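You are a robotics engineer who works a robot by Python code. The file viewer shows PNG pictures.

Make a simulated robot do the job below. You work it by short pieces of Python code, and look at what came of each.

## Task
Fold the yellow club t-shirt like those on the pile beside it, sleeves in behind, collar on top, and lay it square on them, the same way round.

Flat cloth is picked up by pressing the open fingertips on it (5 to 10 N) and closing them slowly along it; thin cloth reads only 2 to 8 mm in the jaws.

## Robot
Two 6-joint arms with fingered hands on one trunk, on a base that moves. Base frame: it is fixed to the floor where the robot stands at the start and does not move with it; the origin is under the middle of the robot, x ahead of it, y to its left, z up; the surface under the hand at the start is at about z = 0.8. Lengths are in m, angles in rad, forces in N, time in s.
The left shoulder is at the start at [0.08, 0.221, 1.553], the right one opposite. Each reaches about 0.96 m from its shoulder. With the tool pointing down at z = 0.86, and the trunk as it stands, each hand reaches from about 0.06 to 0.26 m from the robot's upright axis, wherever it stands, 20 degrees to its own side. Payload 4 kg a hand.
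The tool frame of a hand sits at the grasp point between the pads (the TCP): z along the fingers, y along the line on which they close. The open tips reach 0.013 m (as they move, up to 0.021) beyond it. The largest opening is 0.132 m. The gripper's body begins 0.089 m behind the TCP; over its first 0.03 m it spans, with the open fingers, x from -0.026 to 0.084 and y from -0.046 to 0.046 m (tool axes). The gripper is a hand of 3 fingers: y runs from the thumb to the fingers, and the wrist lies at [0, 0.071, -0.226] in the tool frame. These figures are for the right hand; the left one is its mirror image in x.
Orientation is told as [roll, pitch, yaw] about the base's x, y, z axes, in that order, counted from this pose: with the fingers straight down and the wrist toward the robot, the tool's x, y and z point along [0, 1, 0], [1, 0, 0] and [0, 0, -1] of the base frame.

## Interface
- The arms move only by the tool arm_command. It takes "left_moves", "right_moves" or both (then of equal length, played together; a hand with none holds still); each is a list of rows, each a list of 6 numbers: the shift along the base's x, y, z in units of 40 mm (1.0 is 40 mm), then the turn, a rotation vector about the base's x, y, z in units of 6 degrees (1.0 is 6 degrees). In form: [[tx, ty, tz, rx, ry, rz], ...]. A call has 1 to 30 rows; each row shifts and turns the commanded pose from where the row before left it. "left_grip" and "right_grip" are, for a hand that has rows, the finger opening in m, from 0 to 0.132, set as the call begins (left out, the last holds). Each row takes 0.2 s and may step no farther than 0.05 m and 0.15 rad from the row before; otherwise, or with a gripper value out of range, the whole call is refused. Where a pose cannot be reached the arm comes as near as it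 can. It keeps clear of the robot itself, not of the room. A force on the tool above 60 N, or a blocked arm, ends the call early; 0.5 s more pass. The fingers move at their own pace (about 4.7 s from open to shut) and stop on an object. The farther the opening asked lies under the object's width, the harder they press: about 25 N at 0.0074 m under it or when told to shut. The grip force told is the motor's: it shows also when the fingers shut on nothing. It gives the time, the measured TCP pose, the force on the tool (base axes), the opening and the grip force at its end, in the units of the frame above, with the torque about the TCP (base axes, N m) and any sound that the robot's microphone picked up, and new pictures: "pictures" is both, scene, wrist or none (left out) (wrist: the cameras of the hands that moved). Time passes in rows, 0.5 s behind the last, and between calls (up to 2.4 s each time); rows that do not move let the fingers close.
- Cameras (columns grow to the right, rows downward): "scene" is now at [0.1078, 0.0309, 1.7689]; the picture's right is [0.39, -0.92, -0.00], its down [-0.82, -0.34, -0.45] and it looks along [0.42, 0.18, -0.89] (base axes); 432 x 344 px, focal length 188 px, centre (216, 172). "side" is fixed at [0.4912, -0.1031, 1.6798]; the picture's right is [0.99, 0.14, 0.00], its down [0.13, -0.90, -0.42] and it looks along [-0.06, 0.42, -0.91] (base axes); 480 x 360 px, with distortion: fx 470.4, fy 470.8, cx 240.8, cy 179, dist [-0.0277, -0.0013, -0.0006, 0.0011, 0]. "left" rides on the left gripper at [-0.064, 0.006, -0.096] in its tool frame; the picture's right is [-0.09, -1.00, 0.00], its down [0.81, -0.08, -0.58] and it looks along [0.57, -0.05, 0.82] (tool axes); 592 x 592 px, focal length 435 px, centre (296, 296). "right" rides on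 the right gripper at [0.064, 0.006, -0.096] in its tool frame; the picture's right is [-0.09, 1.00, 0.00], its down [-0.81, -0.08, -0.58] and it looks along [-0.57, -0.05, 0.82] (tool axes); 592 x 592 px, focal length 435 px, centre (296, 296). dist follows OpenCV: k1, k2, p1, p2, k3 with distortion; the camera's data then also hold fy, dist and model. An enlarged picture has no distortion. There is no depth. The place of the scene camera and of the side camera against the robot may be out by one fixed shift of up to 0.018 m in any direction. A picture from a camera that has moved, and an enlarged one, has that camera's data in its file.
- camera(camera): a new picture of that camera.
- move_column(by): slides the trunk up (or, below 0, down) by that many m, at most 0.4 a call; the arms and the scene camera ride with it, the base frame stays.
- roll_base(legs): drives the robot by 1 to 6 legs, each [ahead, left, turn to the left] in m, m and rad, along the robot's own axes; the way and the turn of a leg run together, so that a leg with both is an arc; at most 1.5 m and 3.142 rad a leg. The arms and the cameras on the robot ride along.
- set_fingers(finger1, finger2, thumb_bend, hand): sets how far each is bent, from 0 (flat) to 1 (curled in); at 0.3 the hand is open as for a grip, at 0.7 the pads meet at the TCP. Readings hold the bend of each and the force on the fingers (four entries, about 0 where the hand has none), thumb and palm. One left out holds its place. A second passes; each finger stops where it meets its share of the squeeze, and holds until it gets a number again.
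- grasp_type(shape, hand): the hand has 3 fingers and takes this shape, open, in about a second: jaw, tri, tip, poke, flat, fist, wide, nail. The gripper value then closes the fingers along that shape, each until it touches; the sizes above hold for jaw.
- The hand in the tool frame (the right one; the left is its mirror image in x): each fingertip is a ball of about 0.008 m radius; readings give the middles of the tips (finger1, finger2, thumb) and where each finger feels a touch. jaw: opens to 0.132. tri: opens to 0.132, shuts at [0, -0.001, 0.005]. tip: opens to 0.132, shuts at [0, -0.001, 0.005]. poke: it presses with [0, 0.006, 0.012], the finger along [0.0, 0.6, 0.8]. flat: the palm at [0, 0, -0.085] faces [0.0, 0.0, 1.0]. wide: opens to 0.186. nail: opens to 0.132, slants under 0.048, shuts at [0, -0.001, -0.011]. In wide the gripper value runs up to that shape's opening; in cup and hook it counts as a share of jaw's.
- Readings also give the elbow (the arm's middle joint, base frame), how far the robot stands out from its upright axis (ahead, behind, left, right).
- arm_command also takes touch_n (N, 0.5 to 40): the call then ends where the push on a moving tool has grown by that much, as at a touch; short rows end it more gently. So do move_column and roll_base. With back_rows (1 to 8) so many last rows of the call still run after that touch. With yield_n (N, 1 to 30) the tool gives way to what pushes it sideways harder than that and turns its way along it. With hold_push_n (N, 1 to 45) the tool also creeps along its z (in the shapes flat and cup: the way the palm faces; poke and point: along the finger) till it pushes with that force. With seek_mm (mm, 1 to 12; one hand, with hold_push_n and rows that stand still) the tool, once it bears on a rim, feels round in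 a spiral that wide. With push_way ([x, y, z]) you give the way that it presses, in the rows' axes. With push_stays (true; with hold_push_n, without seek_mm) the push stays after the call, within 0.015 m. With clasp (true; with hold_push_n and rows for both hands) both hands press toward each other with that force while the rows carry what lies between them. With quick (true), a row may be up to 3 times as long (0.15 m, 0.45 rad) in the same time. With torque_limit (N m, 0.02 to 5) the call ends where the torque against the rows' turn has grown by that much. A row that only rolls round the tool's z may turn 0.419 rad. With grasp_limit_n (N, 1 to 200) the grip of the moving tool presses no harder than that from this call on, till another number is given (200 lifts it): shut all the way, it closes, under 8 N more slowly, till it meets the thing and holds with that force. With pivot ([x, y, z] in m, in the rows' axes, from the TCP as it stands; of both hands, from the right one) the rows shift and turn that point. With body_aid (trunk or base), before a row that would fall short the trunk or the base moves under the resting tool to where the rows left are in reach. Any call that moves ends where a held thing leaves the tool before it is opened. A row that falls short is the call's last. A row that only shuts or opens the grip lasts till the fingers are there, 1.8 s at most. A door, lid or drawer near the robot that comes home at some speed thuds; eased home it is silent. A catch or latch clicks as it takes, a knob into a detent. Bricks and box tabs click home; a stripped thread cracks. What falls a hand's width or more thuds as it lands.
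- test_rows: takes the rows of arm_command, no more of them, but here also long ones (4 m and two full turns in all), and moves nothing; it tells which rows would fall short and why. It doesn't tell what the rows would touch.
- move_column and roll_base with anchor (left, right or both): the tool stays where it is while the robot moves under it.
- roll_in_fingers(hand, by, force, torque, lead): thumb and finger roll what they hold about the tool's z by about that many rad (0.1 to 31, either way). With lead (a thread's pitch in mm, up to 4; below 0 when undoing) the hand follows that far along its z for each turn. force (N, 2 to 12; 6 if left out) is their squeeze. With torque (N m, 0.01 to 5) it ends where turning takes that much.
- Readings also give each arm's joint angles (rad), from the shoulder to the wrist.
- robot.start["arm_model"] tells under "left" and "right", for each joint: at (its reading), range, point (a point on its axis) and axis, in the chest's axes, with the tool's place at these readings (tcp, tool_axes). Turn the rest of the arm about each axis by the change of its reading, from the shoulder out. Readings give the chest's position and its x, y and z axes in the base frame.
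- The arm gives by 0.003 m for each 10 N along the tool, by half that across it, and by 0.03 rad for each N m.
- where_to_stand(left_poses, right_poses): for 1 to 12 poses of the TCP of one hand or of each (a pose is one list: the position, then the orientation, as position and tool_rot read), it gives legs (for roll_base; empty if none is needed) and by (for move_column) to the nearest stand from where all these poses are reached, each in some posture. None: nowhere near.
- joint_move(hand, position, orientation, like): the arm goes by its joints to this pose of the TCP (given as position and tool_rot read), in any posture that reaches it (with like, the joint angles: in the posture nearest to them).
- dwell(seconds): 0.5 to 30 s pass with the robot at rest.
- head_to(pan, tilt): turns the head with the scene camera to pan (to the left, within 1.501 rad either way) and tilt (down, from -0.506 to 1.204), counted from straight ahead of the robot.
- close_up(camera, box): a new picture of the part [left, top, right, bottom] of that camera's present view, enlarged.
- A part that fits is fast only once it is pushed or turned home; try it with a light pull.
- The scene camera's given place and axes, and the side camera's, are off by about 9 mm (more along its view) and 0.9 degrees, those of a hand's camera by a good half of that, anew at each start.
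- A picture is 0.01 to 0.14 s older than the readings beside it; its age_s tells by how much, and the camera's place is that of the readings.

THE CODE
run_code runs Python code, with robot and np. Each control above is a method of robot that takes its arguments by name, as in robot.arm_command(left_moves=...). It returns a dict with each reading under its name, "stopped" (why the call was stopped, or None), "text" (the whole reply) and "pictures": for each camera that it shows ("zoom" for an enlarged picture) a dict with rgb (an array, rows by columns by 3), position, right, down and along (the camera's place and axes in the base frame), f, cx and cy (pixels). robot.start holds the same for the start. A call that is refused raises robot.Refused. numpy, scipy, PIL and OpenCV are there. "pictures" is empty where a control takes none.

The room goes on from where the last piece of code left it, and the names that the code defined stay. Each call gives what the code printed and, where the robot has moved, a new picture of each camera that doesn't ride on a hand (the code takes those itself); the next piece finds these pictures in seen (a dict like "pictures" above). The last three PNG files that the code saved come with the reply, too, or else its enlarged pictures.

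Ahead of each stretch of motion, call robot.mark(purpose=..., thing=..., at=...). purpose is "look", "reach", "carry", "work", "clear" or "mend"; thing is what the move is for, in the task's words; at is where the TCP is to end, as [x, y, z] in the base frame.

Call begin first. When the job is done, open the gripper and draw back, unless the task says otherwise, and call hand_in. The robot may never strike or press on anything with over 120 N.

Request:
begin()

```text
The code runs in /workdir/runs/start0.
clock: 0.0
left_position: [0.7284, 0.2208, 1.0224]
left_tool_rot: [-0.002, -0.499, -0.002]
left_wrist_force: [0.0, 0.0, 0.0]
left_moment: [0.0, 0.0, 0.0]
left_gripper_width: 0.1317
left_gripper_force: 0.1
left_shape: jaw
left_bend: [0.3, 0.3, 0.3]
left_finger forces: [0.0, 0.0, 0.1, 0.1, 0.1, 0.0]
left_fingertips: [[-0.0124, 0.074, 0.0051], [0.0112, 0.0733, 0.0046], [0.0004, -0.0748, 0.0038]]
left_joint angles: [0.0, 0.641, 0.0, 0.99, 0.0, -1.824, -0.002]
left_elbow: [0.334, 0.221, 1.275]
right_position: [0.6029, -0.016, 0.9863]
right_tool_rot: [0.0, 0.0, 0.002]
right_wrist_force: [0.0, 0.0, 0.0]
right_moment: [0.0, 0.0, 0.0]
right_gripper_width: 0.1317
right_gripper_force: 0.0
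right_shape: jaw
right_bend: [0.3, 0.3, 0.3]
right_finger forces: [0.1, 0.1, 0.1, 0.1, 0.0, 0.0]
right_fingertips: [[0.0123, 0.0741, 0.005], [-0.0121, 0.0735, 0.0053], [0.0003, -0.0747, 0.0038]]
right_joint angles: [-0.333, 0.805, 0.0, 0.564, 0.234, -2.025, 0.363]
right_elbow: [0.3601, -0.124, 1.321]
trunk travel left (down, up): [-0.806, 0.034]
robot x, y, heading: [0.0012, -0.0007, 0.0]
stands out: [0.81, 0.29, 0.29, 0.31]
chest position: [0.0057, 0.0009, 1.5532]
chest axes: [[1.0, 0.0, -0.0037], [0.0, 1.0, -0.0006], [0.0037, 0.0006, 1.0]]
head pan, tilt: [0.396, 1.098]
at 0 s; pictures: scene, side
```

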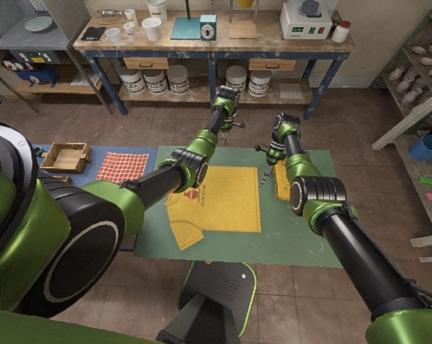

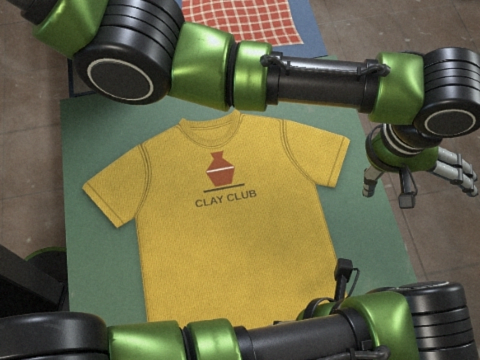

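```python
from PIL import Image
print(robot.start.keys())
print(robot.start['arm_model'])
for k,v in robot.start['pictures'].items():
    print(k,{a:b for a,b in v.items() if a!='rgb'})
z=robot.close_up(camera='scene',box=[120,130,350,290])
print(z['text'])
Image.fromarray(z['pictures']['zoom']['rgb']).save('z1.png')
r=robot.camera(camera='right'); print(r['text'])
Image.fromarray(r['pictures']['right']['rgb']).save('r.png')
l=robot.camera(camera='left'); print(l['text'])
Image.fromarray(l['pictures']['left']['rgb']).save('l.png')
```

```text
dict_keys(['stopped', 'text', 'clock', 'left_position', 'left_tool_rot', 'left_wrist_force', 'left_moment', 'left_gripper_width', 'left_gripper_force', 'left_shape', 'left_bend', 'left_finger forces', 'left_fingertips', 'left_joint angles', 'left_elbow', 'right_position', 'right_tool_rot', 'right_wrist_force', 'right_moment', 'right_gripper_width', 'right_gripper_force', 'right_shape', 'right_bend', 'right_finger forces', 'right_fingertips', 'right_joint angles', 'right_elbow', 'trunk travel left (down, up)', 'robot x, y, heading', 'stands out', 'chest position', 'chest axes', 'head pan, tilt', 'pictures', 'arm_model'])
{'left': {'at': [-0.0007, 0.63984, 0.0, 0.9889, 0.00052, -1.82404, -0.0014], 'range': [[-1.8675, 1.8675], [-1.15192, 2.16421], [0.0, 0.0], [0.03491, 2.56563], [-2.86234, 2.86234], [-2.00713, 2.00713], [-3.00197, 3.00197]], 'point': [[0.0739, 0.2198, 0.1042], [0.0743, 0.2199, 0.0005], [0.1418, 0.2199, -0.0895], [0.3296, 0.2199, -0.2767], [0.4412, 0.2198, -0.3078], [0.6733, 0.2197, -0.2936], [0.66, 0.2197, -0.3623]], 'axis': [[-0.0037, -0.0006, 1.0], [-0.0007, -1.0, -0.0006], [0.0, 0.0, 0.0], [-0.0007, -1.0, -0.0006], [-0.9981, 0.0007, -0.0615], [-0.0007, -1.0, -0.0001], [0.1906, -0.0002, 0.9817]], 'slides': [False, False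, False, False, False, False, False], 'tcp': [0.7209, 0.2195, -0.5251], 'tool_axes': [[0.0022, 1.0, -0.0002], [0.8745, -0.0018, 0.485], [0.485, -0.0012, -0.8745]]}, 'right': {'at': [-0.33371, 0.8039, 0.0, 0.56392, 0.23475, -2.02441, 0.36373], 'range': [[-1.8675, 1.8675], [-1.15192, 2.16421], [0.0, 0.0], [0.03491, 2.56563], [-2.86234, 2.86234], [-2.00713, 2.00713], [-3.00197, 3.00197]], 'point': [[0.0739, -0.2218, 0.1039], [0.0743, -0.2218, 0.0003], [0.1511, -0.1952, -0.0775], [0.3552, -0.1245, -0.2315], [0.4494, -0.0919, -0.2904], [0.6648, -0.0172, -0.3364], [0.6202, -0.0172, -0.3903]], 'axis': [[0.0037, 0.0006, -1.0], [0.3276, -0.9448, 0.0006], [0.0, 0.0, 0.0], [0.3276, -0.9448, 0.0006], [0.9262, 0.321, -0.1979], [0.2752, -0.9341, -0.2273], [-0.6376, -0.0004, -0.7704]], 'slides': [False, False, False, False, False, False, False], 'tcp': [0.5956, -0.0172, -0.5625], 'tool_axes': [[-0.0013, 1.0, 0.0005], [1.0, 0.0013, 0.0067], [0.0067, 0.0006, -1.0]]}}
scene {'position': array([0.1078, 0.0309, 1.7689]), 'right': array([ 3.865e-01, -9.223e-01, -9.000e-04]), 'down': array([-0.8224, -0.3442, -0.4529]), 'along': array([ 0.4174,  0.1758, -0.8916]), 'f': 187.6, 'cx': 216.0, 'cy': 172.0, 'age_s': 0.047}
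right {'position': array([0.6098, 0.0475, 1.0836]), 'right': array([ 9.959e-01, -9.050e-02, -9.000e-04]), 'down': array([-0.0734, -0.8144,  0.5757]), 'along': array([-0.0529, -0.5733, -0.8177]), 'f': 434.8, 'cx': 296.0, 'cy': 296.0, 'age_s': 0.04}
left {'position': array([0.687 , 0.156 , 1.1118]), 'right': array([-0.8746, -0.0924, -0.4759]), 'down': array([-0.3406,  0.8156,  0.4677]), 'along': array([ 0.3451,  0.5712, -0.7448]), 'f': 434.8, 'cx': 296.0, 'cy': 296.0, 'age_s': 0.025}
side {'position': array([ 0.4912, -0.1031,  1.6798]), 'right': array([0.9897, 0.1433, 0.    ]), 'down': array([ 0.1299, -0.8968, -0.4229]), 'along': array([-0.0606,  0.4185, -0.9062]), 'f': 470.4, 'cx': 240.8, 'cy': 179.0, 'fy': 470.8, 'dist': array([-0.0277, -0.0013, -0.0006,  0.0011,  0.    ]), 'model': 'radial', 'age_s': 0.017}
1.88 times; it has an f, cx and cy of its own
taken
taken
at 0 s; pictures: z1.png, r.png, l.png
```

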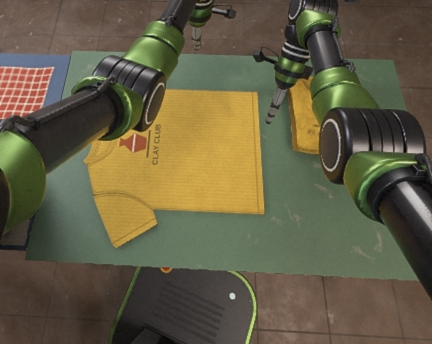

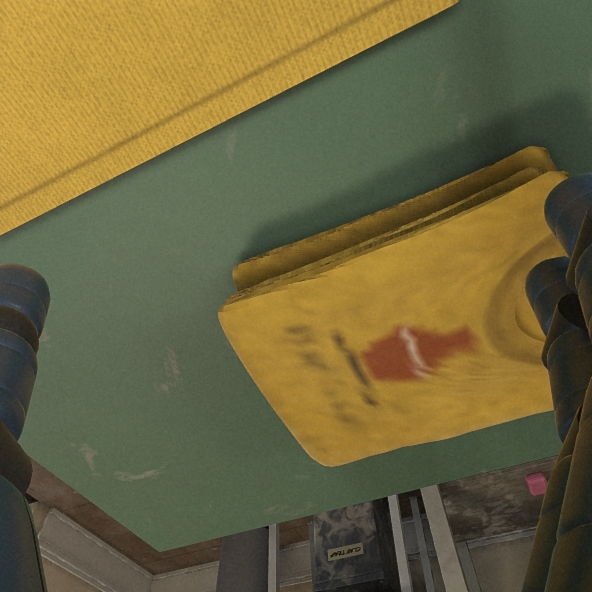

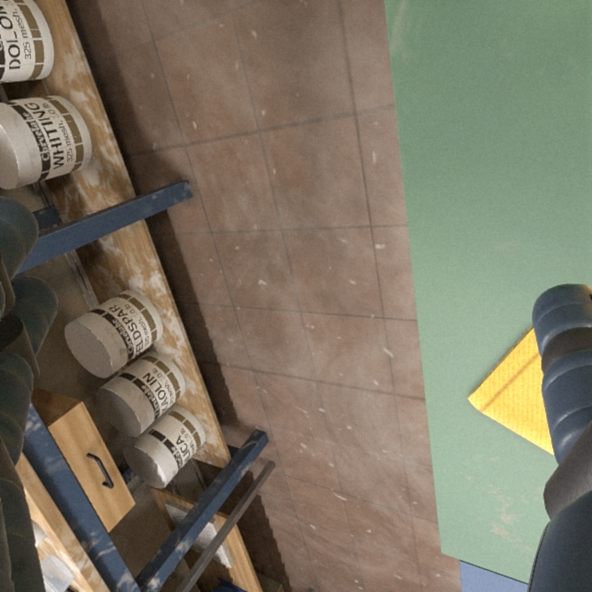

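```python
import cv2
from PIL import ImageDraw
def proj(c,P):
    P=np.asarray(P,float); d=P-np.asarray(c['position'])
    x=d@np.asarray(c['right']); y=d@np.asarray(c['down']); z=d@np.asarray(c['along'])
    x=x/z; y=y/z
    if 'dist' in c and c.get('dist') is not None:
        k1,k2,p1,p2,k3=c['dist']; r2=x*x+y*y
        s=1+k1*r2+k2*r2*r2+k3*r2**3
        x,y=x*s+2*p1*x*y+p2*(r2+2*x*x), y*s+p1*(r2+2*y*y)+2*p2*x*y
    u=c['f']*x+c['cx']; v=c.get('fy',c['f'])*y+c['cy']
    return np.stack([u,v],-1), z
def ray(c,u,v):
    x=(u-c['cx'])/c['f']; y=(v-c['cy'])/c.get('fy',c['f'])
    if 'dist' in c and c.get('dist') is not None:
        p=cv2.undistortPoints(np.array([[[x,y]]],float),np.eye(3),np.asarray(c['dist'],float))[0,0]; x,y=p
    d=np.asarray(c['along'])+x*np.asarray(c['right'])+y*np.asarray(c['down'])
    return np.asarray(c['position'],float), d/np.linalg.norm(d)
def bp(c,u,v,z=0.8):
    o,d=ray(c,u,v); return o+d*(z-o[2])/d[2]
def tri(rays):
    A=np.zeros((3,3));b=np.zeros(3)
    for o,d in rays:
        M=np.eye(3)-np.outer(d,d);A+=M;b+=M@o
    p=np.linalg.solve(A,b)
    return p,[float(np.linalg.norm(np.cross(p-o,d))) for o,d in rays]
def ortho(c,xr=(0.1,1.0),yr=(-0.5,0.7),z=0.8,res=0.00125,grid=0.1,name=None):
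    # up = +x, right = -y
    xs=np.arange(xr[1],xr[0],-res); ys=np.arange(yr[1],yr[0],-res)
    X,Y=np.meshgrid(xs,ys,indexing='ij')
    uv,zz=proj(c,np.stack([X,Y,np.full_like(X,z)],-1))
    uv[zz<=0.01]=-10
    im=cv2.remap(np.ascontiguousarray(c['rgb']),(uv[...,0]-0.5).astype('f4'),(uv[...,1]-0.5).astype('f4'),cv2.INTER_CUBIC)
    I=Image.fromarray(im);D=ImageDraw.Draw(I,'RGBA')
    if grid:
        for x in np.arange(np.ceil(xr[0]/grid)*grid,xr[1],grid):
            r=(xr[1]-x)/res;D.line([(0,r),(I.size[0],r)],fill=(255,255,255,70));D.text((2,r),'%.2f'%x,fill=(255,255,255,255))
        for y in np.arange(np.ceil(yr[0]/grid)*grid,yr[1],grid):
            r=(yr[1]-y)/res;D.line([(r,0),(r,I.size[1])],fill=(255,255,255,70));D.text((r+2,2),'%.2f'%y,fill=(255,255,255,255))
    if name:I.save(name)
    return I
P0=robot.start['pictures']
ortho(z['pictures']['zoom'],name='o1.png');ortho(P0['side'],name='o2.png');ortho(r['pictures']['right'],name='o3.png')
```

```text
at 0 s; pictures: o1.png, o2.png, o3.png
```

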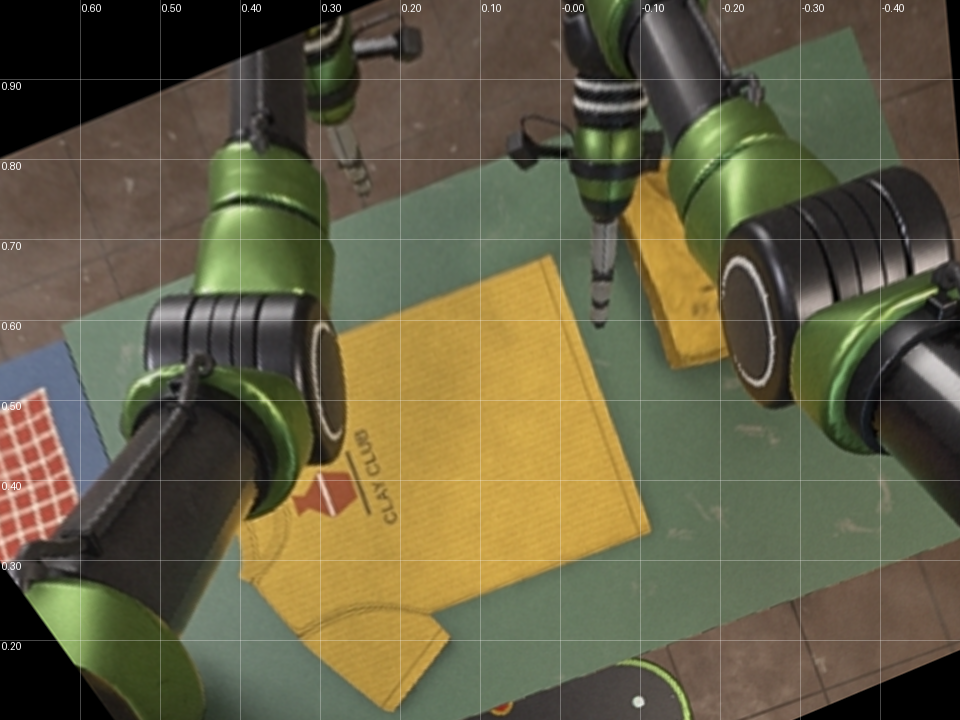

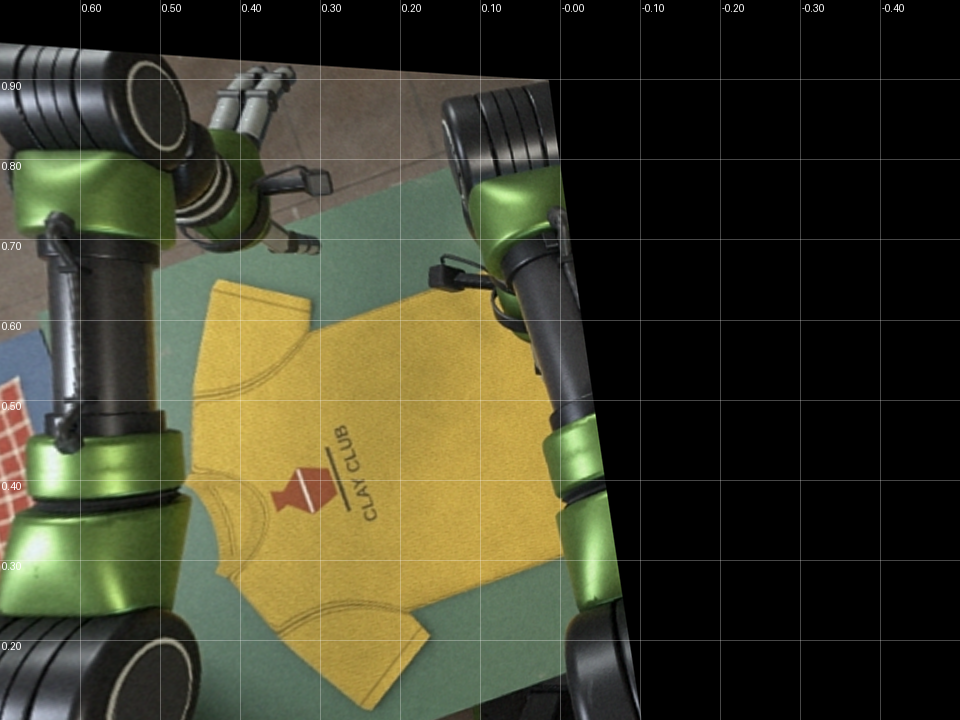

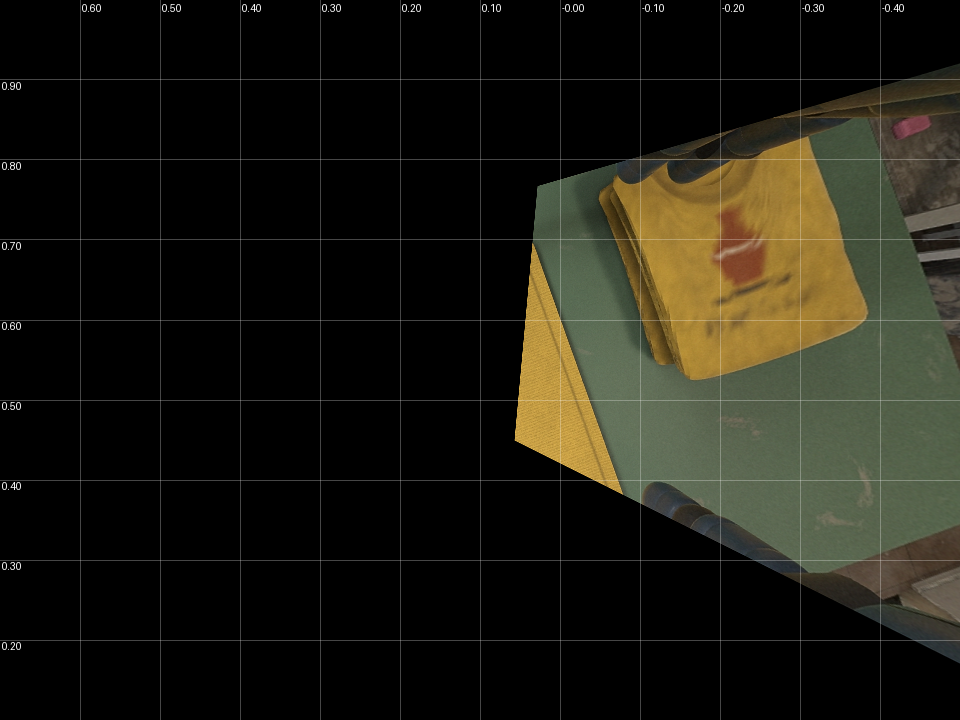

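```python
a=robot.close_up(camera='side',box=[160,95,290,215]);Image.fromarray(a['pictures']['zoom']['rgb']).resize((960,720),Image.BICUBIC).save('a.png')
b=robot.close_up(camera='right',box=[200,120,592,512]);Image.fromarray(b['pictures']['zoom']['rgb']).resize((900,900),Image.BICUBIC).save('b.png')
c=robot.close_up(camera='right',box=[205,215,355,365]);Image.fromarray(c['pictures']['zoom']['rgb']).save('c.png')
```

```text
at 0 s; pictures: a.png, b.png, c.png
```

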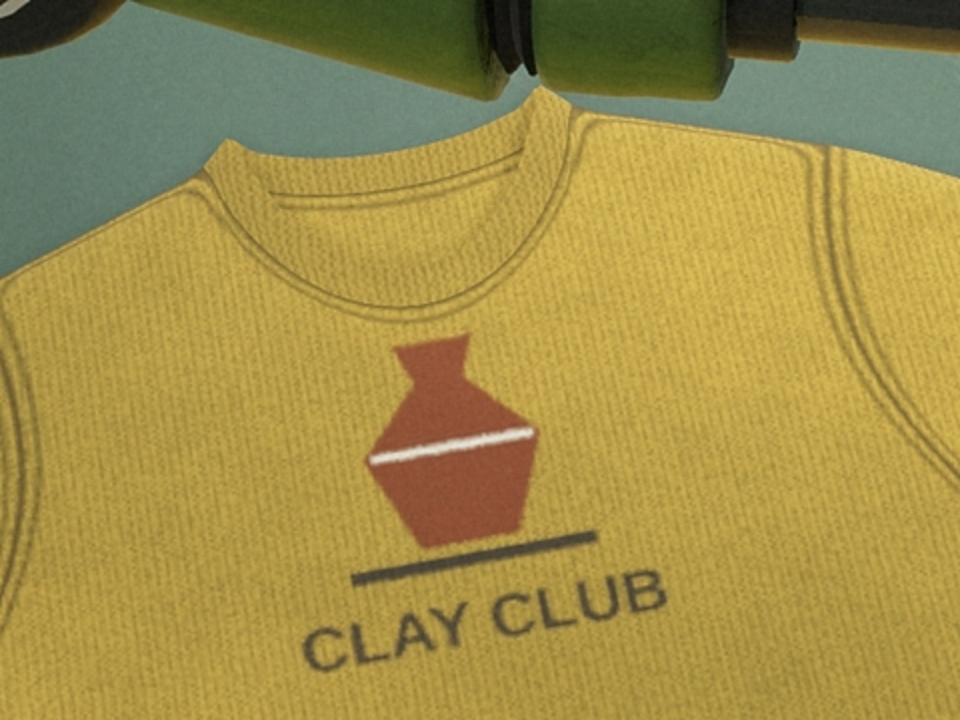

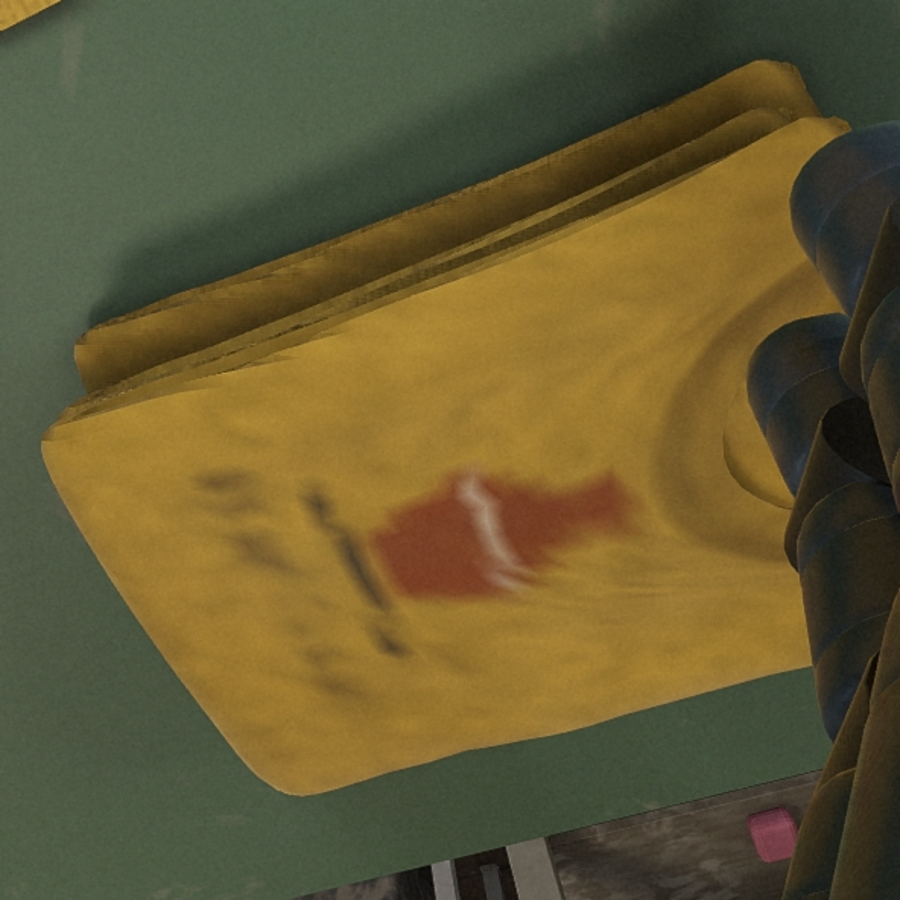

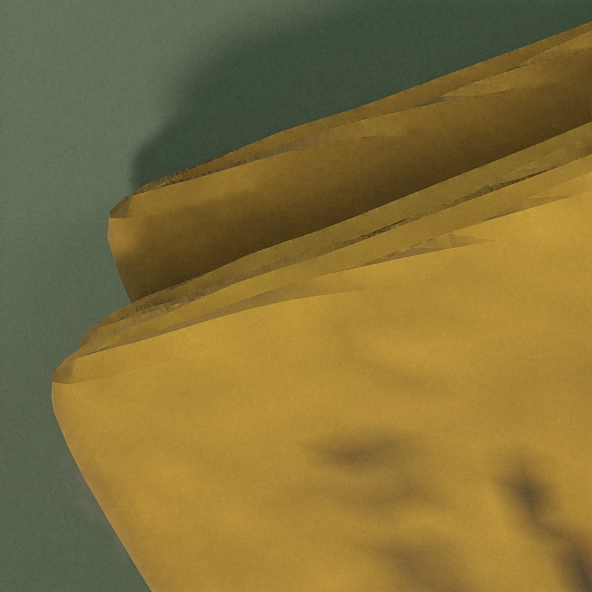

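```python
from scipy.spatial.transform import Rotation as Rot
from scipy.optimize import least_squares
AM=robot.start['arm_model']
R0=np.array([[0,1,0],[1,0,0],[0,0,-1.]]).T
def Rtool(rpy): return Rot.from_euler('xyz',rpy).as_matrix()@R0
def rpy_of(R): return Rot.from_matrix(R@R0.T).as_euler('xyz')
def fk(h,q,full=False):
    m=AM[h];R=np.eye(3);t=np.zeros(3);pts=[]
    for i in range(7):
        a=np.array(m['axis'][i]);p=np.array(m['point'][i])
        pts.append(R@p+t)
        if np.linalg.norm(a)<.5: continue
        Ri=Rot.from_rotvec(a/np.linalg.norm(a)*(q[i]-m['at'][i])).as_matrix()
        t=R@(p-Ri@p)+t;R=R@Ri
    T=np.array(m['tool_axes']).T
    out=(R@np.array(m['tcp'])+t,R@T)
    return out+(np.array(pts),) if full else out
S=robot.start
for h in('left','right'):
    p,R=fk(h,S[h+'_joint angles']);C=np.array(S['chest axes']).T
    print(h,C@p+S['chest position'],S[h+'_position'],rpy_of(C@R),S[h+'_tool_rot'])
# table points from the ortho views
def o2w(px,py): return np.array([1.0-py*0.00125,0.7-px*0.00125])
side=dict(hemN=None,slvN_top=o2w(369,710),slvN_bot=o2w(431,636),armpitN=o2w(410,610),shN=o2w(277,635),colN=o2w(217,572),colF=o2w(185,488),shF=o2w(193,400),slvF_top=o2w(217,280),slvF_bot=o2w(312,299),armpitF=o2w(310,333),vase=o2w(308,491))
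scene=dict(hemN=o2w(651,532),hemF=o2w(552,255),slvN_top=o2w(393,711),slvN_bot=o2w(451,636),armpitN=o2w(432,613),shN=o2w(300,635),colN=o2w(239,578),vase=o2w(326,494),tFL=o2w(62,326),tFR=o2w(851,28))
th=np.radians(20.3);U=np.array([np.cos(th),np.sin(th)]);V=np.array([-np.sin(th),np.cos(th)])
for nm,d in(('side',side),('scene',scene)):
    for k,p in d.items():
        if p is not None: print(nm,k,p.round(3),'uv',round(p@U,3),round(p@V,3))
rc=r['pictures']['right'];sc=z['pictures']['zoom']
print(tri([ray(rc,458,2),ray(sc,257,92)]))
print('pile bottom near-left',tri([ray(rc,233,270),ray(sc,293,150)]))
for zz in(.82,.83,.84,.85):
    print(zz,[ (round(p@U,3),round(p@V,3)) for p in [bp(rc,u,v,zz)[:2] for u,v in[(217,312),(328,469),(563,169)]]])
```

```text
left [0.72555273 0.22060345 1.02648083] [0.7284, 0.2208, 1.0224] [-4.44451332e-04 -5.04970950e-01 -1.82064418e-03] [-0.002, -0.499, -0.002]
right [ 0.59990526 -0.01694147  0.98916282] [0.6029, -0.016, 0.9863] [-5.32426715e-05 -3.80303159e-03  1.43689611e-03] [0.0, 0.0, 0.002]
side slvN_top [0.112 0.239] uv 0.188 0.185
side slvN_bot [0.205 0.161] uv 0.248 0.08
side armpitN [0.237 0.188] uv 0.288 0.093
side shN [0.206 0.354] uv 0.316 0.26
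side colN [0.285 0.429] uv 0.416 0.303
side colF [0.39  0.469] uv 0.528 0.304
side shF [0.5   0.459] uv 0.628 0.257
side slvF_top [0.65  0.429] uv 0.758 0.177
side slvF_bot [0.626 0.31 ] uv 0.695 0.073
side armpitF [0.584 0.312] uv 0.656 0.091
side vase [0.386 0.315] uv 0.472 0.161
scene hemN [ 0.335 -0.114] uv 0.275 -0.223
scene hemF [0.681 0.01 ] uv 0.642 -0.227
scene slvN_top [0.111 0.209] uv 0.177 0.157
scene slvN_bot [0.205 0.136] uv 0.24 0.057
scene armpitN [0.234 0.16 ] uv 0.275 0.069
scene shN [0.206 0.325] uv 0.306 0.233
scene colN [0.277 0.401] uv 0.399 0.28
scene vase [0.382 0.292] uv 0.46 0.142
scene tFL [0.592 0.622] uv 0.772 0.378
scene tFR [ 0.965 -0.364] uv 0.779 -0.676
(array([0.71560399, 0.02151769, 0.7402008 ]), [0.009996151259884626, 0.009996151259884622])
pile bottom near-left (array([ 0.54383852, -0.13770031,  0.78320707]), [0.0048396092209744505, 0.00483960922097427])
0.82 [(np.float64(0.448), np.float64(-0.322)), (np.float64(0.444), np.float64(-0.545)), (np.float64(0.698), np.float64(-0.319))]
0.83 [(np.float64(0.453), np.float64(-0.316)), (np.float64(0.45), np.float64(-0.531)), (np.float64(0.693), np.float64(-0.313))]
0.84 [(np.float64(0.458), np.float64(-0.31)), (np.float64(0.455), np.float64(-0.517)), (np.float64(0.689), np.float64(-0.307))]
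0.85 [(np.float64(0.464), np.float64(-0.304)), (np.float64(0.461), np.float64(-0.502)), (np.float64(0.685), np.float64(-0.302))]
at 0 s; pictures: none, as the robot has not moved
```

```python
def rod(a,t):
    K=np.array([[0,-a[2],a[1]],[a[2],0,-a[0]],[-a[1],a[0],0]]);return np.eye(3)+np.sin(t)*K+(1-np.cos(t))*K@K
JI=[0,1,3,4,5,6]
MM={h:dict(a=[np.array(AM[h]['axis'][i])/np.linalg.norm(AM[h]['axis'][i]) for i in JI],p=[np.array(AM[h]['point'][i]) for i in JI],at=np.array([AM[h]['at'][i] for i in JI]),lo=np.array([AM[h]['range'][i][0] for i in JI]),hi=np.array([AM[h]['range'][i][1] for i in JI]),tcp=np.array(AM[h]['tcp']),T=Rot.from_matrix(np.array(AM[h]['tool_axes']).T).as_matrix()) for h in AM}
def fk6(h,q):
    m=MM[h];R=np.eye(3);t=np.zeros(3);P=[];A=[]
    for i in range(6):
        P.append(R@m['p'][i]+t);A.append(R@m['a'][i])
        Ri=rod(m['a'][i],q[i]-m['at'][i]);t=R@(m['p'][i]-Ri@m['p'][i])+t;R=R@Ri
    return R@m['tcp']+t,R@m['T'],np.array(P),np.array(A)
def ik(h,p,R,q0,it=40):
    m=MM[h];q=np.array(q0,float)
    for k in range(it):
        pp,RR,P,A=fk6(h,q);e=np.r_[p-pp,0.3*Rot.from_matrix(R@RR.T).as_rotvec()]
        if np.linalg.norm(e)<2e-4:break
        J=np.vstack([np.cross(A,pp-P).T,0.3*A.T])
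        dq=J.T@np.linalg.solve(J@J.T+1e-4*np.eye(6),e);dq*=min(1,0.5/np.abs(dq).max())
        q=np.clip(q+dq,m['lo'],m['hi'])
    return q,np.linalg.norm(e),np.minimum(q-m['lo'],m['hi']-q).min()
def Rz(a): return rod(np.array([0,0,1.]),a)
def Ry(a): return rod(np.array([0,1.,0]),a)
def Rx(a): return rod(np.array([1.,0,0]),a)
def tochest(p,R,base):   # p,R in table axes; base=(u,v,heading,H)
    B=Rz(base[2]);return B.T@(np.array(p)-[base[0],base[1],base[3]])-[0.0075,0,0],B.T@R
def run(h,poses,base,q0,show=True):
    q=np.array(q0);out=[]
    for p,R in poses:
        q,e,mg=ik(h,*tochest(p,R,base),q);out.append((q,e,mg))
        if show:print(h,np.round(p,3),q.round(2),'err %.3f margin %.2f'%(e,mg),'elbow z %.2f'%(fk6(h,q)[2][2][2]+base[3]))
    return out
D=np.radians
for base in [(-0.08,0.02,0,1.58),(0,0,-th,1.58),(-0.05,0.02,0,1.553)]:
    print(base)
    for h,v in(('left',0.235),('right',-0.18)):
        poses=[((u,v,zz),Ry(-D(t))@R0) for u,zz,t in[(0.365,0.88,15),(0.365,0.82,0),(0.39,0.95,25),(0.40,1.1,45),(0.40,1.22,55),(0.5,1.1,50),(0.6,1.0,45),(0.5,0.9,35),(0.41,0.82,30)]]
        run(h,poses,base,MM[h]['at'])
```

```text
(-0.08, 0.02, 0, 1.58)
left [0.365 0.235 0.88 ] [-0.01  0.    1.41  0.01 -1.85  0.01] err 0.000 margin 0.15 elbow z 1.21
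left [0.365 0.235 0.82 ] [-0.01  0.29  0.81  0.01 -1.8   0.01] err 0.000 margin 0.20 elbow z 1.23
left [0.39  0.235 0.95 ] [-0.01 -0.07  1.69  0.   -1.89  0.02] err 0.000 margin 0.12 elbow z 1.20
left [0.4   0.235 1.1  ] [-0.02 -0.21  2.19 -0.   -1.9   0.02] err 0.000 margin 0.11 elbow z 1.21
left [0.4   0.235 1.22 ] [-0.02 -0.17  2.48 -0.01 -2.01  0.02] err 0.017 margin 0.00 elbow z 1.20
left [0.5   0.235 1.1  ] [-0.01  0.    1.95 -0.   -1.78  0.01] err 0.000 margin 0.23 elbow z 1.21
left [0.6   0.235 1.   ] [-0.01  0.29  1.32 -0.   -1.53  0.01] err 0.000 margin 0.48 elbow z 1.23
left [0.5   0.235 0.9  ] [-0.01  0.15  1.26  0.   -1.5   0.01] err 0.000 margin 0.50 elbow z 1.22
left [0.41  0.235 0.82 ] [-0.01  0.03  1.18  0.   -1.38  0.01] err 0.000 margin 0.62 elbow z 1.21
right [ 0.365 -0.18   0.88 ] [-0.06  0.01  1.41  0.03 -1.85  0.06] err 0.000 margin 0.15 elbow z 1.21
right [ 0.365 -0.18   0.82 ] [-0.05  0.29  0.81  0.03 -1.8   0.05] err 0.000 margin 0.20 elbow z 1.23
right [ 0.39 -0.18  0.95] [-0.06 -0.07  1.69  0.02 -1.89  0.06] err 0.000 margin 0.12 elbow z 1.20
right [ 0.4  -0.18  1.1 ] [-0.07 -0.21  2.19 -0.01 -1.9   0.07] err 0.000 margin 0.10 elbow z 1.21
right [ 0.4  -0.18  1.22] [-0.09 -0.16  2.48 -0.03 -2.01  0.07] err 0.018 margin 0.00 elbow z 1.20
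right [ 0.5  -0.18  1.1 ] [-0.06  0.    1.95 -0.01 -1.78  0.06] err 0.000 margin 0.22 elbow z 1.21
right [ 0.6  -0.18  1.  ] [-0.04  0.29  1.32 -0.   -1.53  0.04] err 0.000 margin 0.48 elbow z 1.23
right [ 0.5  -0.18  0.9 ] [-0.05  0.15  1.26  0.   -1.5   0.05] err 0.000 margin 0.50 elbow z 1.22
right [ 0.41 -0.18  0.82] [-0.06  0.03  1.18  0.01 -1.39  0.06] err 0.000 margin 0.62 elbow z 1.21
(0, 0, np.float64(-0.3543018381548489), 1.58)
left [0.365 0.235 0.88 ] [ 0.61 -0.37  1.75 -0.11 -1.81 -0.26] err 0.000 margin 0.20 elbow z 1.22
left [0.365 0.235 0.82 ] [ 0.56 -0.15  1.35 -0.14 -1.89 -0.2 ] err 0.000 margin 0.12 elbow z 1.20
left [0.39  0.235 0.95 ] [ 0.63 -0.45  2.01 -0.07 -1.81 -0.28] err 0.000 margin 0.20 elbow z 1.23
left [0.4   0.235 1.1  ] [ 0.75 -0.64  2.47  0.03 -1.76 -0.39] err 0.000 margin 0.09 elbow z 1.26
left [0.4   0.235 1.22 ] [ 0.87 -0.68  2.57  0.13 -1.89 -0.46] err 0.122 margin 0.00 elbow z 1.26
left [0.5   0.235 1.1  ] [ 0.61 -0.39  2.31  0.04 -1.75 -0.25] err 0.000 margin 0.26 elbow z 1.22
left [0.6   0.235 1.   ] [ 0.52 -0.11  1.8   0.01 -1.61 -0.17] err 0.000 margin 0.39 elbow z 1.20
left [0.5   0.235 0.9  ] [ 0.56 -0.24  1.68 -0.02 -1.53 -0.2 ] err 0.000 margin 0.48 elbow z 1.21
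left [0.41  0.235 0.82 ] [ 0.63 -0.34  1.53 -0.05 -1.35 -0.26] err 0.000 margin 0.65 elbow z 1.21
right [ 0.365 -0.18   0.88 ] [-0.5   0.02  1.39  0.07 -1.85  0.15] err 0.000 margin 0.16 elbow z 1.21
right [ 0.365 -0.18   0.82 ] [-0.48  0.31  0.78  0.09 -1.79  0.12] err 0.000 margin 0.22 elbow z 1.24
right [ 0.39 -0.18  0.95] [-0.51 -0.05  1.67  0.04 -1.88  0.17] err 0.000 margin 0.12 elbow z 1.20
right [ 0.4  -0.18  1.1 ] [-0.55 -0.19  2.18 -0.02 -1.91  0.19] err 0.000 margin 0.10 elbow z 1.20
right [ 0.4  -0.18  1.22] [-0.57 -0.14  2.46 -0.06 -2.01  0.18] err 0.020 margin 0.00 elbow z 1.20
right [ 0.5  -0.18  1.1 ] [-0.51  0.02  1.93 -0.03 -1.78  0.14] err 0.000 margin 0.22 elbow z 1.21
right [ 0.6  -0.18  1.  ] [-0.47  0.31  1.3  -0.01 -1.52  0.12] err 0.000 margin 0.49 elbow z 1.23
right [ 0.5  -0.18  0.9 ] [-0.49  0.17  1.24  0.01 -1.5   0.13] err 0.000 margin 0.51 elbow z 1.22
right [ 0.41 -0.18  0.82] [-0.51  0.05  1.16  0.03 -1.38  0.15] err 0.000 margin 0.63 elbow z 1.21
(-0.05, 0.02, 0, 1.553)
left [0.365 0.235 0.88 ] [-0.02 -0.09  1.59  0.01 -1.94  0.02] err 0.000 margin 0.07 elbow z 1.18
left [0.365 0.235 0.82 ] [-0.01  0.14  1.11  0.01 -1.95  0.01] err 0.000 margin 0.05 elbow z 1.19
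left [0.39  0.235 0.95 ] [-0.02 -0.15  1.85  0.01 -1.96  0.02] err 0.000 margin 0.04 elbow z 1.18
left [0.4   0.235 1.1  ] [-0.02 -0.27  2.32 -0.   -1.97  0.02] err 0.000 margin 0.03 elbow z 1.18
left [0.4   0.235 1.22 ] [-0.02 -0.19  2.57 -0.01 -2.01  0.02] err 0.042 margin 0.00 elbow z 1.18
left [0.5   0.235 1.1  ] [-0.01 -0.05  2.09 -0.   -1.87  0.01] err 0.000 margin 0.14 elbow z 1.18
left [0.6   0.235 1.   ] [-0.01  0.21  1.52 -0.   -1.64  0.01] err 0.000 margin 0.37 elbow z 1.19
left [0.5   0.235 0.9  ] [-0.01  0.05  1.47  0.   -1.61  0.01] err 0.000 margin 0.40 elbow z 1.18
left [0.41  0.235 0.82 ] [-0.02 -0.09  1.39  0.   -1.48  0.02] err 0.000 margin 0.53 elbow z 1.18
right [ 0.365 -0.18   0.88 ] [-0.06 -0.09  1.59  0.03 -1.94  0.07] err 0.000 margin 0.07 elbow z 1.18
right [ 0.365 -0.18   0.82 ] [-0.05  0.14  1.11  0.04 -1.95  0.05] err 0.000 margin 0.05 elbow z 1.19
right [ 0.39 -0.18  0.95] [-0.07 -0.15  1.85  0.02 -1.97  0.07] err 0.000 margin 0.04 elbow z 1.18
right [ 0.4  -0.18  1.1 ] [-0.08 -0.26  2.32 -0.01 -1.98  0.08] err 0.000 margin 0.03 elbow z 1.18
right [ 0.4  -0.18  1.22] [-0.1  -0.19  2.57 -0.03 -2.01  0.08] err 0.044 margin 0.00 elbow z 1.18
right [ 0.5  -0.18  1.1 ] [-0.06 -0.05  2.09 -0.01 -1.87  0.06] err 0.000 margin 0.14 elbow z 1.18
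right [ 0.6  -0.18  1.  ] [-0.05  0.21  1.51 -0.   -1.64  0.05] err 0.000 margin 0.37 elbow z 1.19
right [ 0.5  -0.18  0.9 ] [-0.05  0.05  1.47  0.   -1.61  0.05] err 0.000 margin 0.40 elbow z 1.18
right [ 0.41 -0.18  0.82] [-0.07 -0.09  1.39  0.01 -1.48  0.06] err 0.000 margin 0.52 elbow z 1.18
at 0 s; pictures: none, as the robot has not moved
```

```python
def T2W(p): p=np.asarray(p,float); return Rz(th)@p
def W2T(p): return Rz(-th)@np.asarray(p,float)
for base in [(-0.13,0.025,0,1.553),(-0.12,0.025,0,1.58)]:
    for h,v in(('left',0.235),):
        poses=[((u,v,zz),Ry(-D(t))@R0) for u,zz,t in[(0.365,0.88,15),(0.365,0.82,0),(0.39,0.95,25),(0.39,1.1,45),(0.39,1.21,58),(0.6,1.0,45),(0.38,0.82,30)]]
        run(h,poses,base,MM[h]['at'])
tgt=T2W([-0.125,0.025,0])[:2]-np.array([0.0012,-0.0007])
al=(Rz(-th/2)[:2,:2]@tgt)/np.sinc(th/2/np.pi);print(al)
robot.mark(purpose='reach',thing='yellow club t-shirt',at=T2W([0.365,0.235,0.82]).round(3).tolist())
res=robot.roll_base(legs=[[float(al[0]),float(al[1]),float(th)]]);print(res['text'])
```

```text
left [0.365 0.235 0.88 ] [-0.02  0.13  1.35  0.01 -1.91  0.03] err 0.000 margin 0.10 elbow z 1.19
left [0.365 0.235 0.82 ] [-0.02  0.43  0.68  0.01 -1.81  0.02] err 0.000 margin 0.19 elbow z 1.23
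left [0.39  0.235 0.95 ] [-0.02  0.06  1.62  0.01 -1.95  0.03] err 0.000 margin 0.06 elbow z 1.18
left [0.39  0.235 1.1  ] [-0.03 -0.07  2.15 -0.   -1.99  0.03] err 0.000 margin 0.02 elbow z 1.18
left [0.39  0.235 1.21 ] [-0.04 -0.07  2.41 -0.01 -2.01  0.03] err 0.010 margin 0.00 elbow z 1.18
left [0.6   0.235 1.   ] [-0.02  0.44  1.17 -0.   -1.53  0.02] err 0.000 margin 0.48 elbow z 1.23
left [0.38  0.235 0.82 ] [-0.03  0.05  1.24  0.01 -1.47  0.03] err 0.000 margin 0.54 elbow z 1.18
left [0.365 0.235 0.88 ] [-0.02  0.12  1.28  0.01 -1.83  0.03] err 0.000 margin 0.17 elbow z 1.21
left [0.365 0.235 0.82 ] [-0.02  0.49  0.48  0.01 -1.67  0.02] err 0.000 margin 0.33 elbow z 1.27
left [0.39  0.235 0.95 ] [-0.03  0.04  1.57  0.01 -1.88  0.03] err 0.000 margin 0.13 elbow z 1.21
left [0.39  0.235 1.1  ] [-0.03 -0.13  2.12 -0.   -1.91  0.03] err 0.000 margin 0.10 elbow z 1.20
left [0.39  0.235 1.21 ] [-0.04 -0.15  2.39 -0.01 -1.94  0.03] err 0.000 margin 0.07 elbow z 1.20
left [0.6   0.235 1.   ] [-0.02  0.42  1.13 -0.   -1.47  0.02] err 0.000 margin 0.54 elbow z 1.25
left [0.38  0.235 0.82 ] [-0.03  0.06  1.14  0.01 -1.38  0.03] err 0.000 margin 0.63 elbow z 1.21
[-0.12918184  0.00349931]
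clock: 2.4
left_position: [0.4801, 0.4401, 1.0218]
left_tool_rot: [-0.002, -0.497, 0.353]
left_wrist_force: [0.2, 0.0, 0.2]
left_moment: [-0.01, 0.04, -0.01]
left_gripper_width: 0.1317
left_gripper_force: 0.2
left_shape: jaw
left_bend: [0.3, 0.3, 0.3]
left_finger forces: [0.0, 0.1, 0.1, 0.1, 0.0, 0.0]
left_fingertips: [[-0.0124, 0.074, 0.0051], [0.0112, 0.0733, 0.0046], [0.0004, -0.0748, 0.0038]]
left_joint angles: [0.0, 0.642, 0.0, 0.986, 0.002, -1.824, -0.002]
left_elbow: [0.11, 0.303, 1.276]
right_position: [0.4442, 0.1744, 0.9857]
right_tool_rot: [-0.002, 0.002, 0.354]
right_wrist_force: [-0.1, 0.2, 1.6]
right_moment: [-0.02, -0.04, 0.01]
right_gripper_width: 0.1317
right_gripper_force: 0.1
right_shape: jaw
right_bend: [0.3, 0.3, 0.3]
right_finger forces: [0.0, 0.1, 0.0, 0.1, 0.1, 0.0]
right_fingertips: [[0.0123, 0.0741, 0.005], [-0.0121, 0.0735, 0.0053], [0.0003, -0.0747, 0.0038]]
right_joint angles: [-0.333, 0.806, 0.0, 0.559, 0.234, -2.023, 0.363]
right_elbow: [0.253, -0.011, 1.321]
trunk travel left (down, up): [-0.806, 0.034]
robot x, y, heading: [-0.1272, -0.0236, 0.352]
stands out: [0.81, 0.29, 0.29, 0.31]
chest position: [-0.1214, -0.0166, 1.5532]
chest axes: [[0.938, 0.3466, -0.0045], [-0.3466, 0.938, -0.0005], [0.0041, 0.002, 1.0]]
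head pan, tilt: [0.396, 1.098]
at 2 s; pictures: scene, side
```

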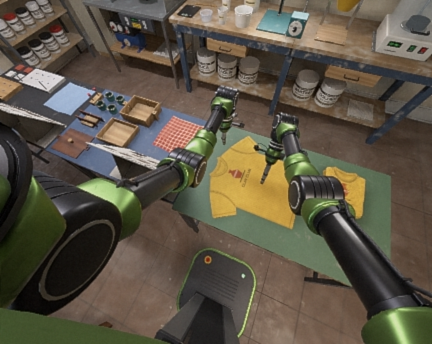

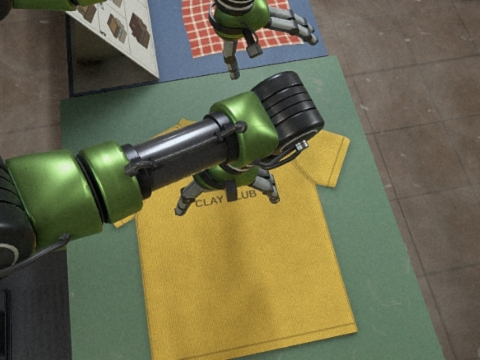

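```python
def cT(c):
    d=dict(c)
    for k in('position','right','down','along'): d[k]=W2T(c[k])
    return d
PIC={}
PIC['sc0']=cT(z['pictures']['zoom']);PIC['side0']=cT(P0['side']);PIC['r0']=cT(r['pictures']['right']);PIC['l0']=cT(l['pictures']['left'])
PIC['side1']=cT(seen['side'])
def shot(cam,key,box=None):
    if box is None: c=robot.camera(camera=cam)['pictures'][cam]
    else: c=robot.close_up(camera=cam,box=box)['pictures']['zoom']
    PIC[key]=cT(c);return PIC[key]
def save(c,name,s=1):
    I=Image.fromarray(c['rgb']);I=I.resize((int(I.size[0]*s),int(I.size[1]*s)),Image.BICUBIC);I.save(name)
shot('scene','sc1a',[195,125,315,235]);shot('scene','sc1b',[305,155,385,230]);shot('right','r1');shot('left','l1')
save(PIC['sc1a'],'a.png',2);save(PIC['sc1b'],'b.png',2);save(PIC['r1'],'c.png')
```

```text
at 2 s; pictures: a.png, b.png, c.png
```

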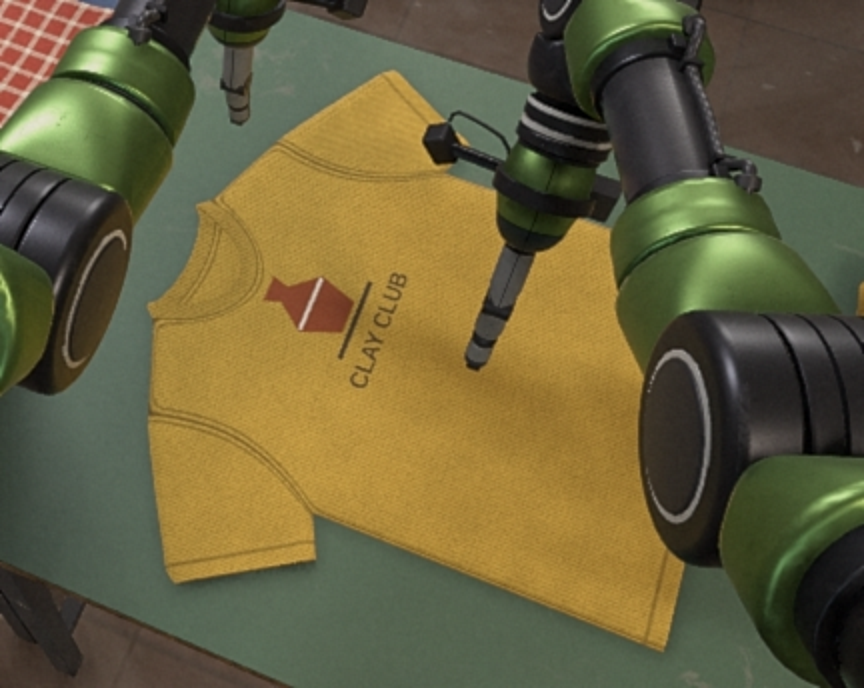

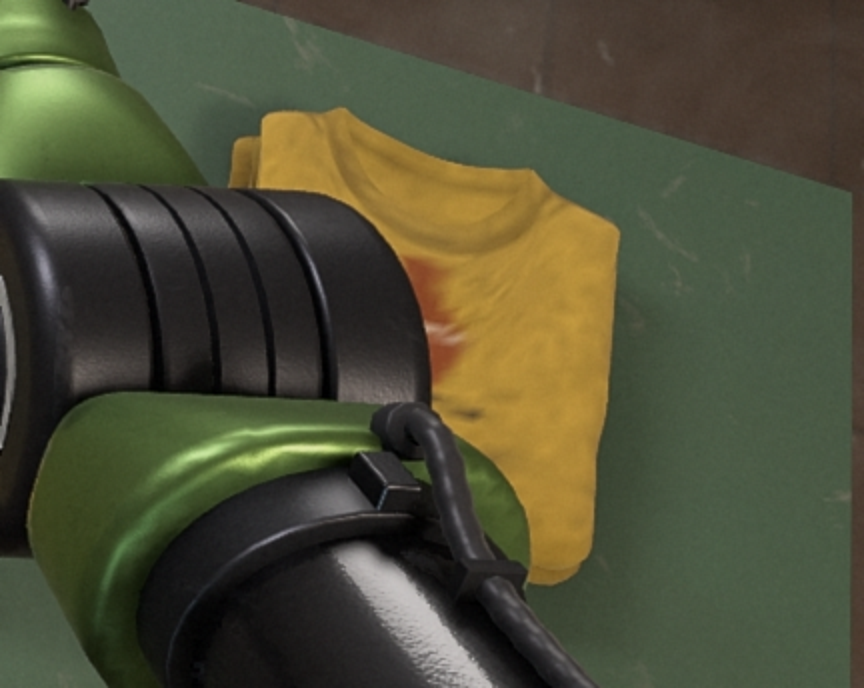

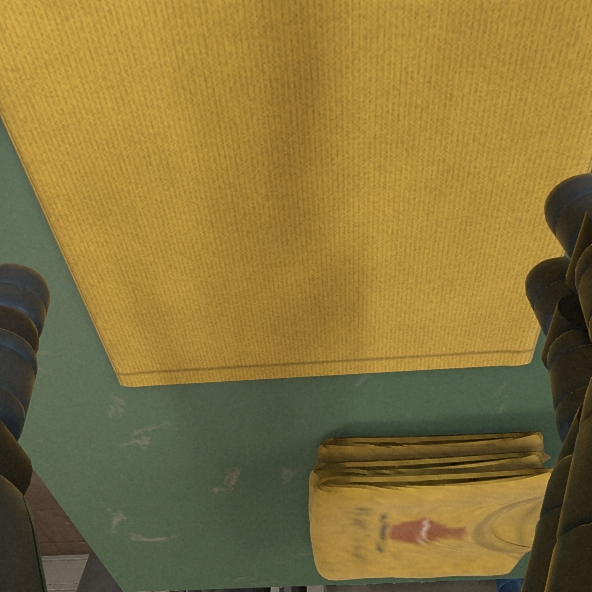

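```python
ortho(PIC['side1'],xr=(0.1,0.8),yr=(-0.35,0.45),res=0.001,name='a.png')
ortho(PIC['sc1a'],xr=(0.1,0.8),yr=(-0.35,0.45),res=0.001,name='b.png')
save(PIC['l1'],'c.png')
print('hemN',tri([ray(PIC['r1'],121,387),ray(PIC['sc1a'],666/2,652/2),ray(PIC['sc0'],264,214)]))
print('hemF',tri([ray(PIC['r1'],531,363),ray(PIC['side1'],357.5,332),ray(PIC['sc0'],257,92)]))
for zz in (0.79,0.8,0.81):print(zz,bp(PIC['r1'],121,387,zz),bp(PIC['r1'],531,363,zz),bp(PIC['r0'],0,236,zz),bp(PIC['r0'],458,2,zz))
print('table mark',tri([ray(PIC['r1'],226,480),ray(PIC['r0'],169,370)]))
print('table mark',tri([ray(PIC['r1'],117,520),ray(PIC['r0'],88,456)]))
print('pile vase top',tri([ray(PIC['r1'],392,533),ray(PIC['r0'],366,361)]))
print('pile vase white',tri([ray(PIC['r1'],425,531),ray(PIC['r0'],412,350)]))
```

```text
hemN (array([ 0.28386689, -0.228629  ,  0.78869517]), [0.0015072709142167282, 0.007135167571752658, 0.006629670114584878])
hemF (array([ 0.6519339 , -0.21339834,  0.80504596]), [0.011368361568543012, 0.0067216555447275955, 0.014543536681555782])
0.79 [ 0.28595976 -0.22525856  0.79      ] [ 0.67366345 -0.22746407  0.79      ] [ 0.32166135 -0.20776746  0.79      ] [ 0.66753605 -0.21089281  0.79      ]
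0.8 [ 0.29272699 -0.21508808  0.8       ] [ 0.66719396 -0.21721828  0.8       ] [ 0.3307466  -0.20637932  0.8       ] [ 0.66484082 -0.20939822  0.8       ]
0.81 [ 0.29949423 -0.2049176   0.81      ] [ 0.66072447 -0.2069725   0.81      ] [ 0.33983184 -0.20499117  0.81      ] [ 0.66214559 -0.20790363  0.81      ]
table mark (array([ 0.36367451, -0.37096368,  0.80131273]), [0.0002568908450489629, 0.0002568908450489574])
table mark (array([ 0.21763817, -0.43493073,  0.80675686]), [0.0003360016840911533, 0.0003360016840912536])
pile vase top (array([ 0.54008499, -0.37941883,  0.86239364]), [0.0013734434241772626, 0.0013734434241772812])
pile vase white (array([ 0.57287884, -0.38442981,  0.86016065]), [0.00018272685126691142, 0.0001827268512667644])
at 2 s; pictures: a.png, b.png, c.png
```

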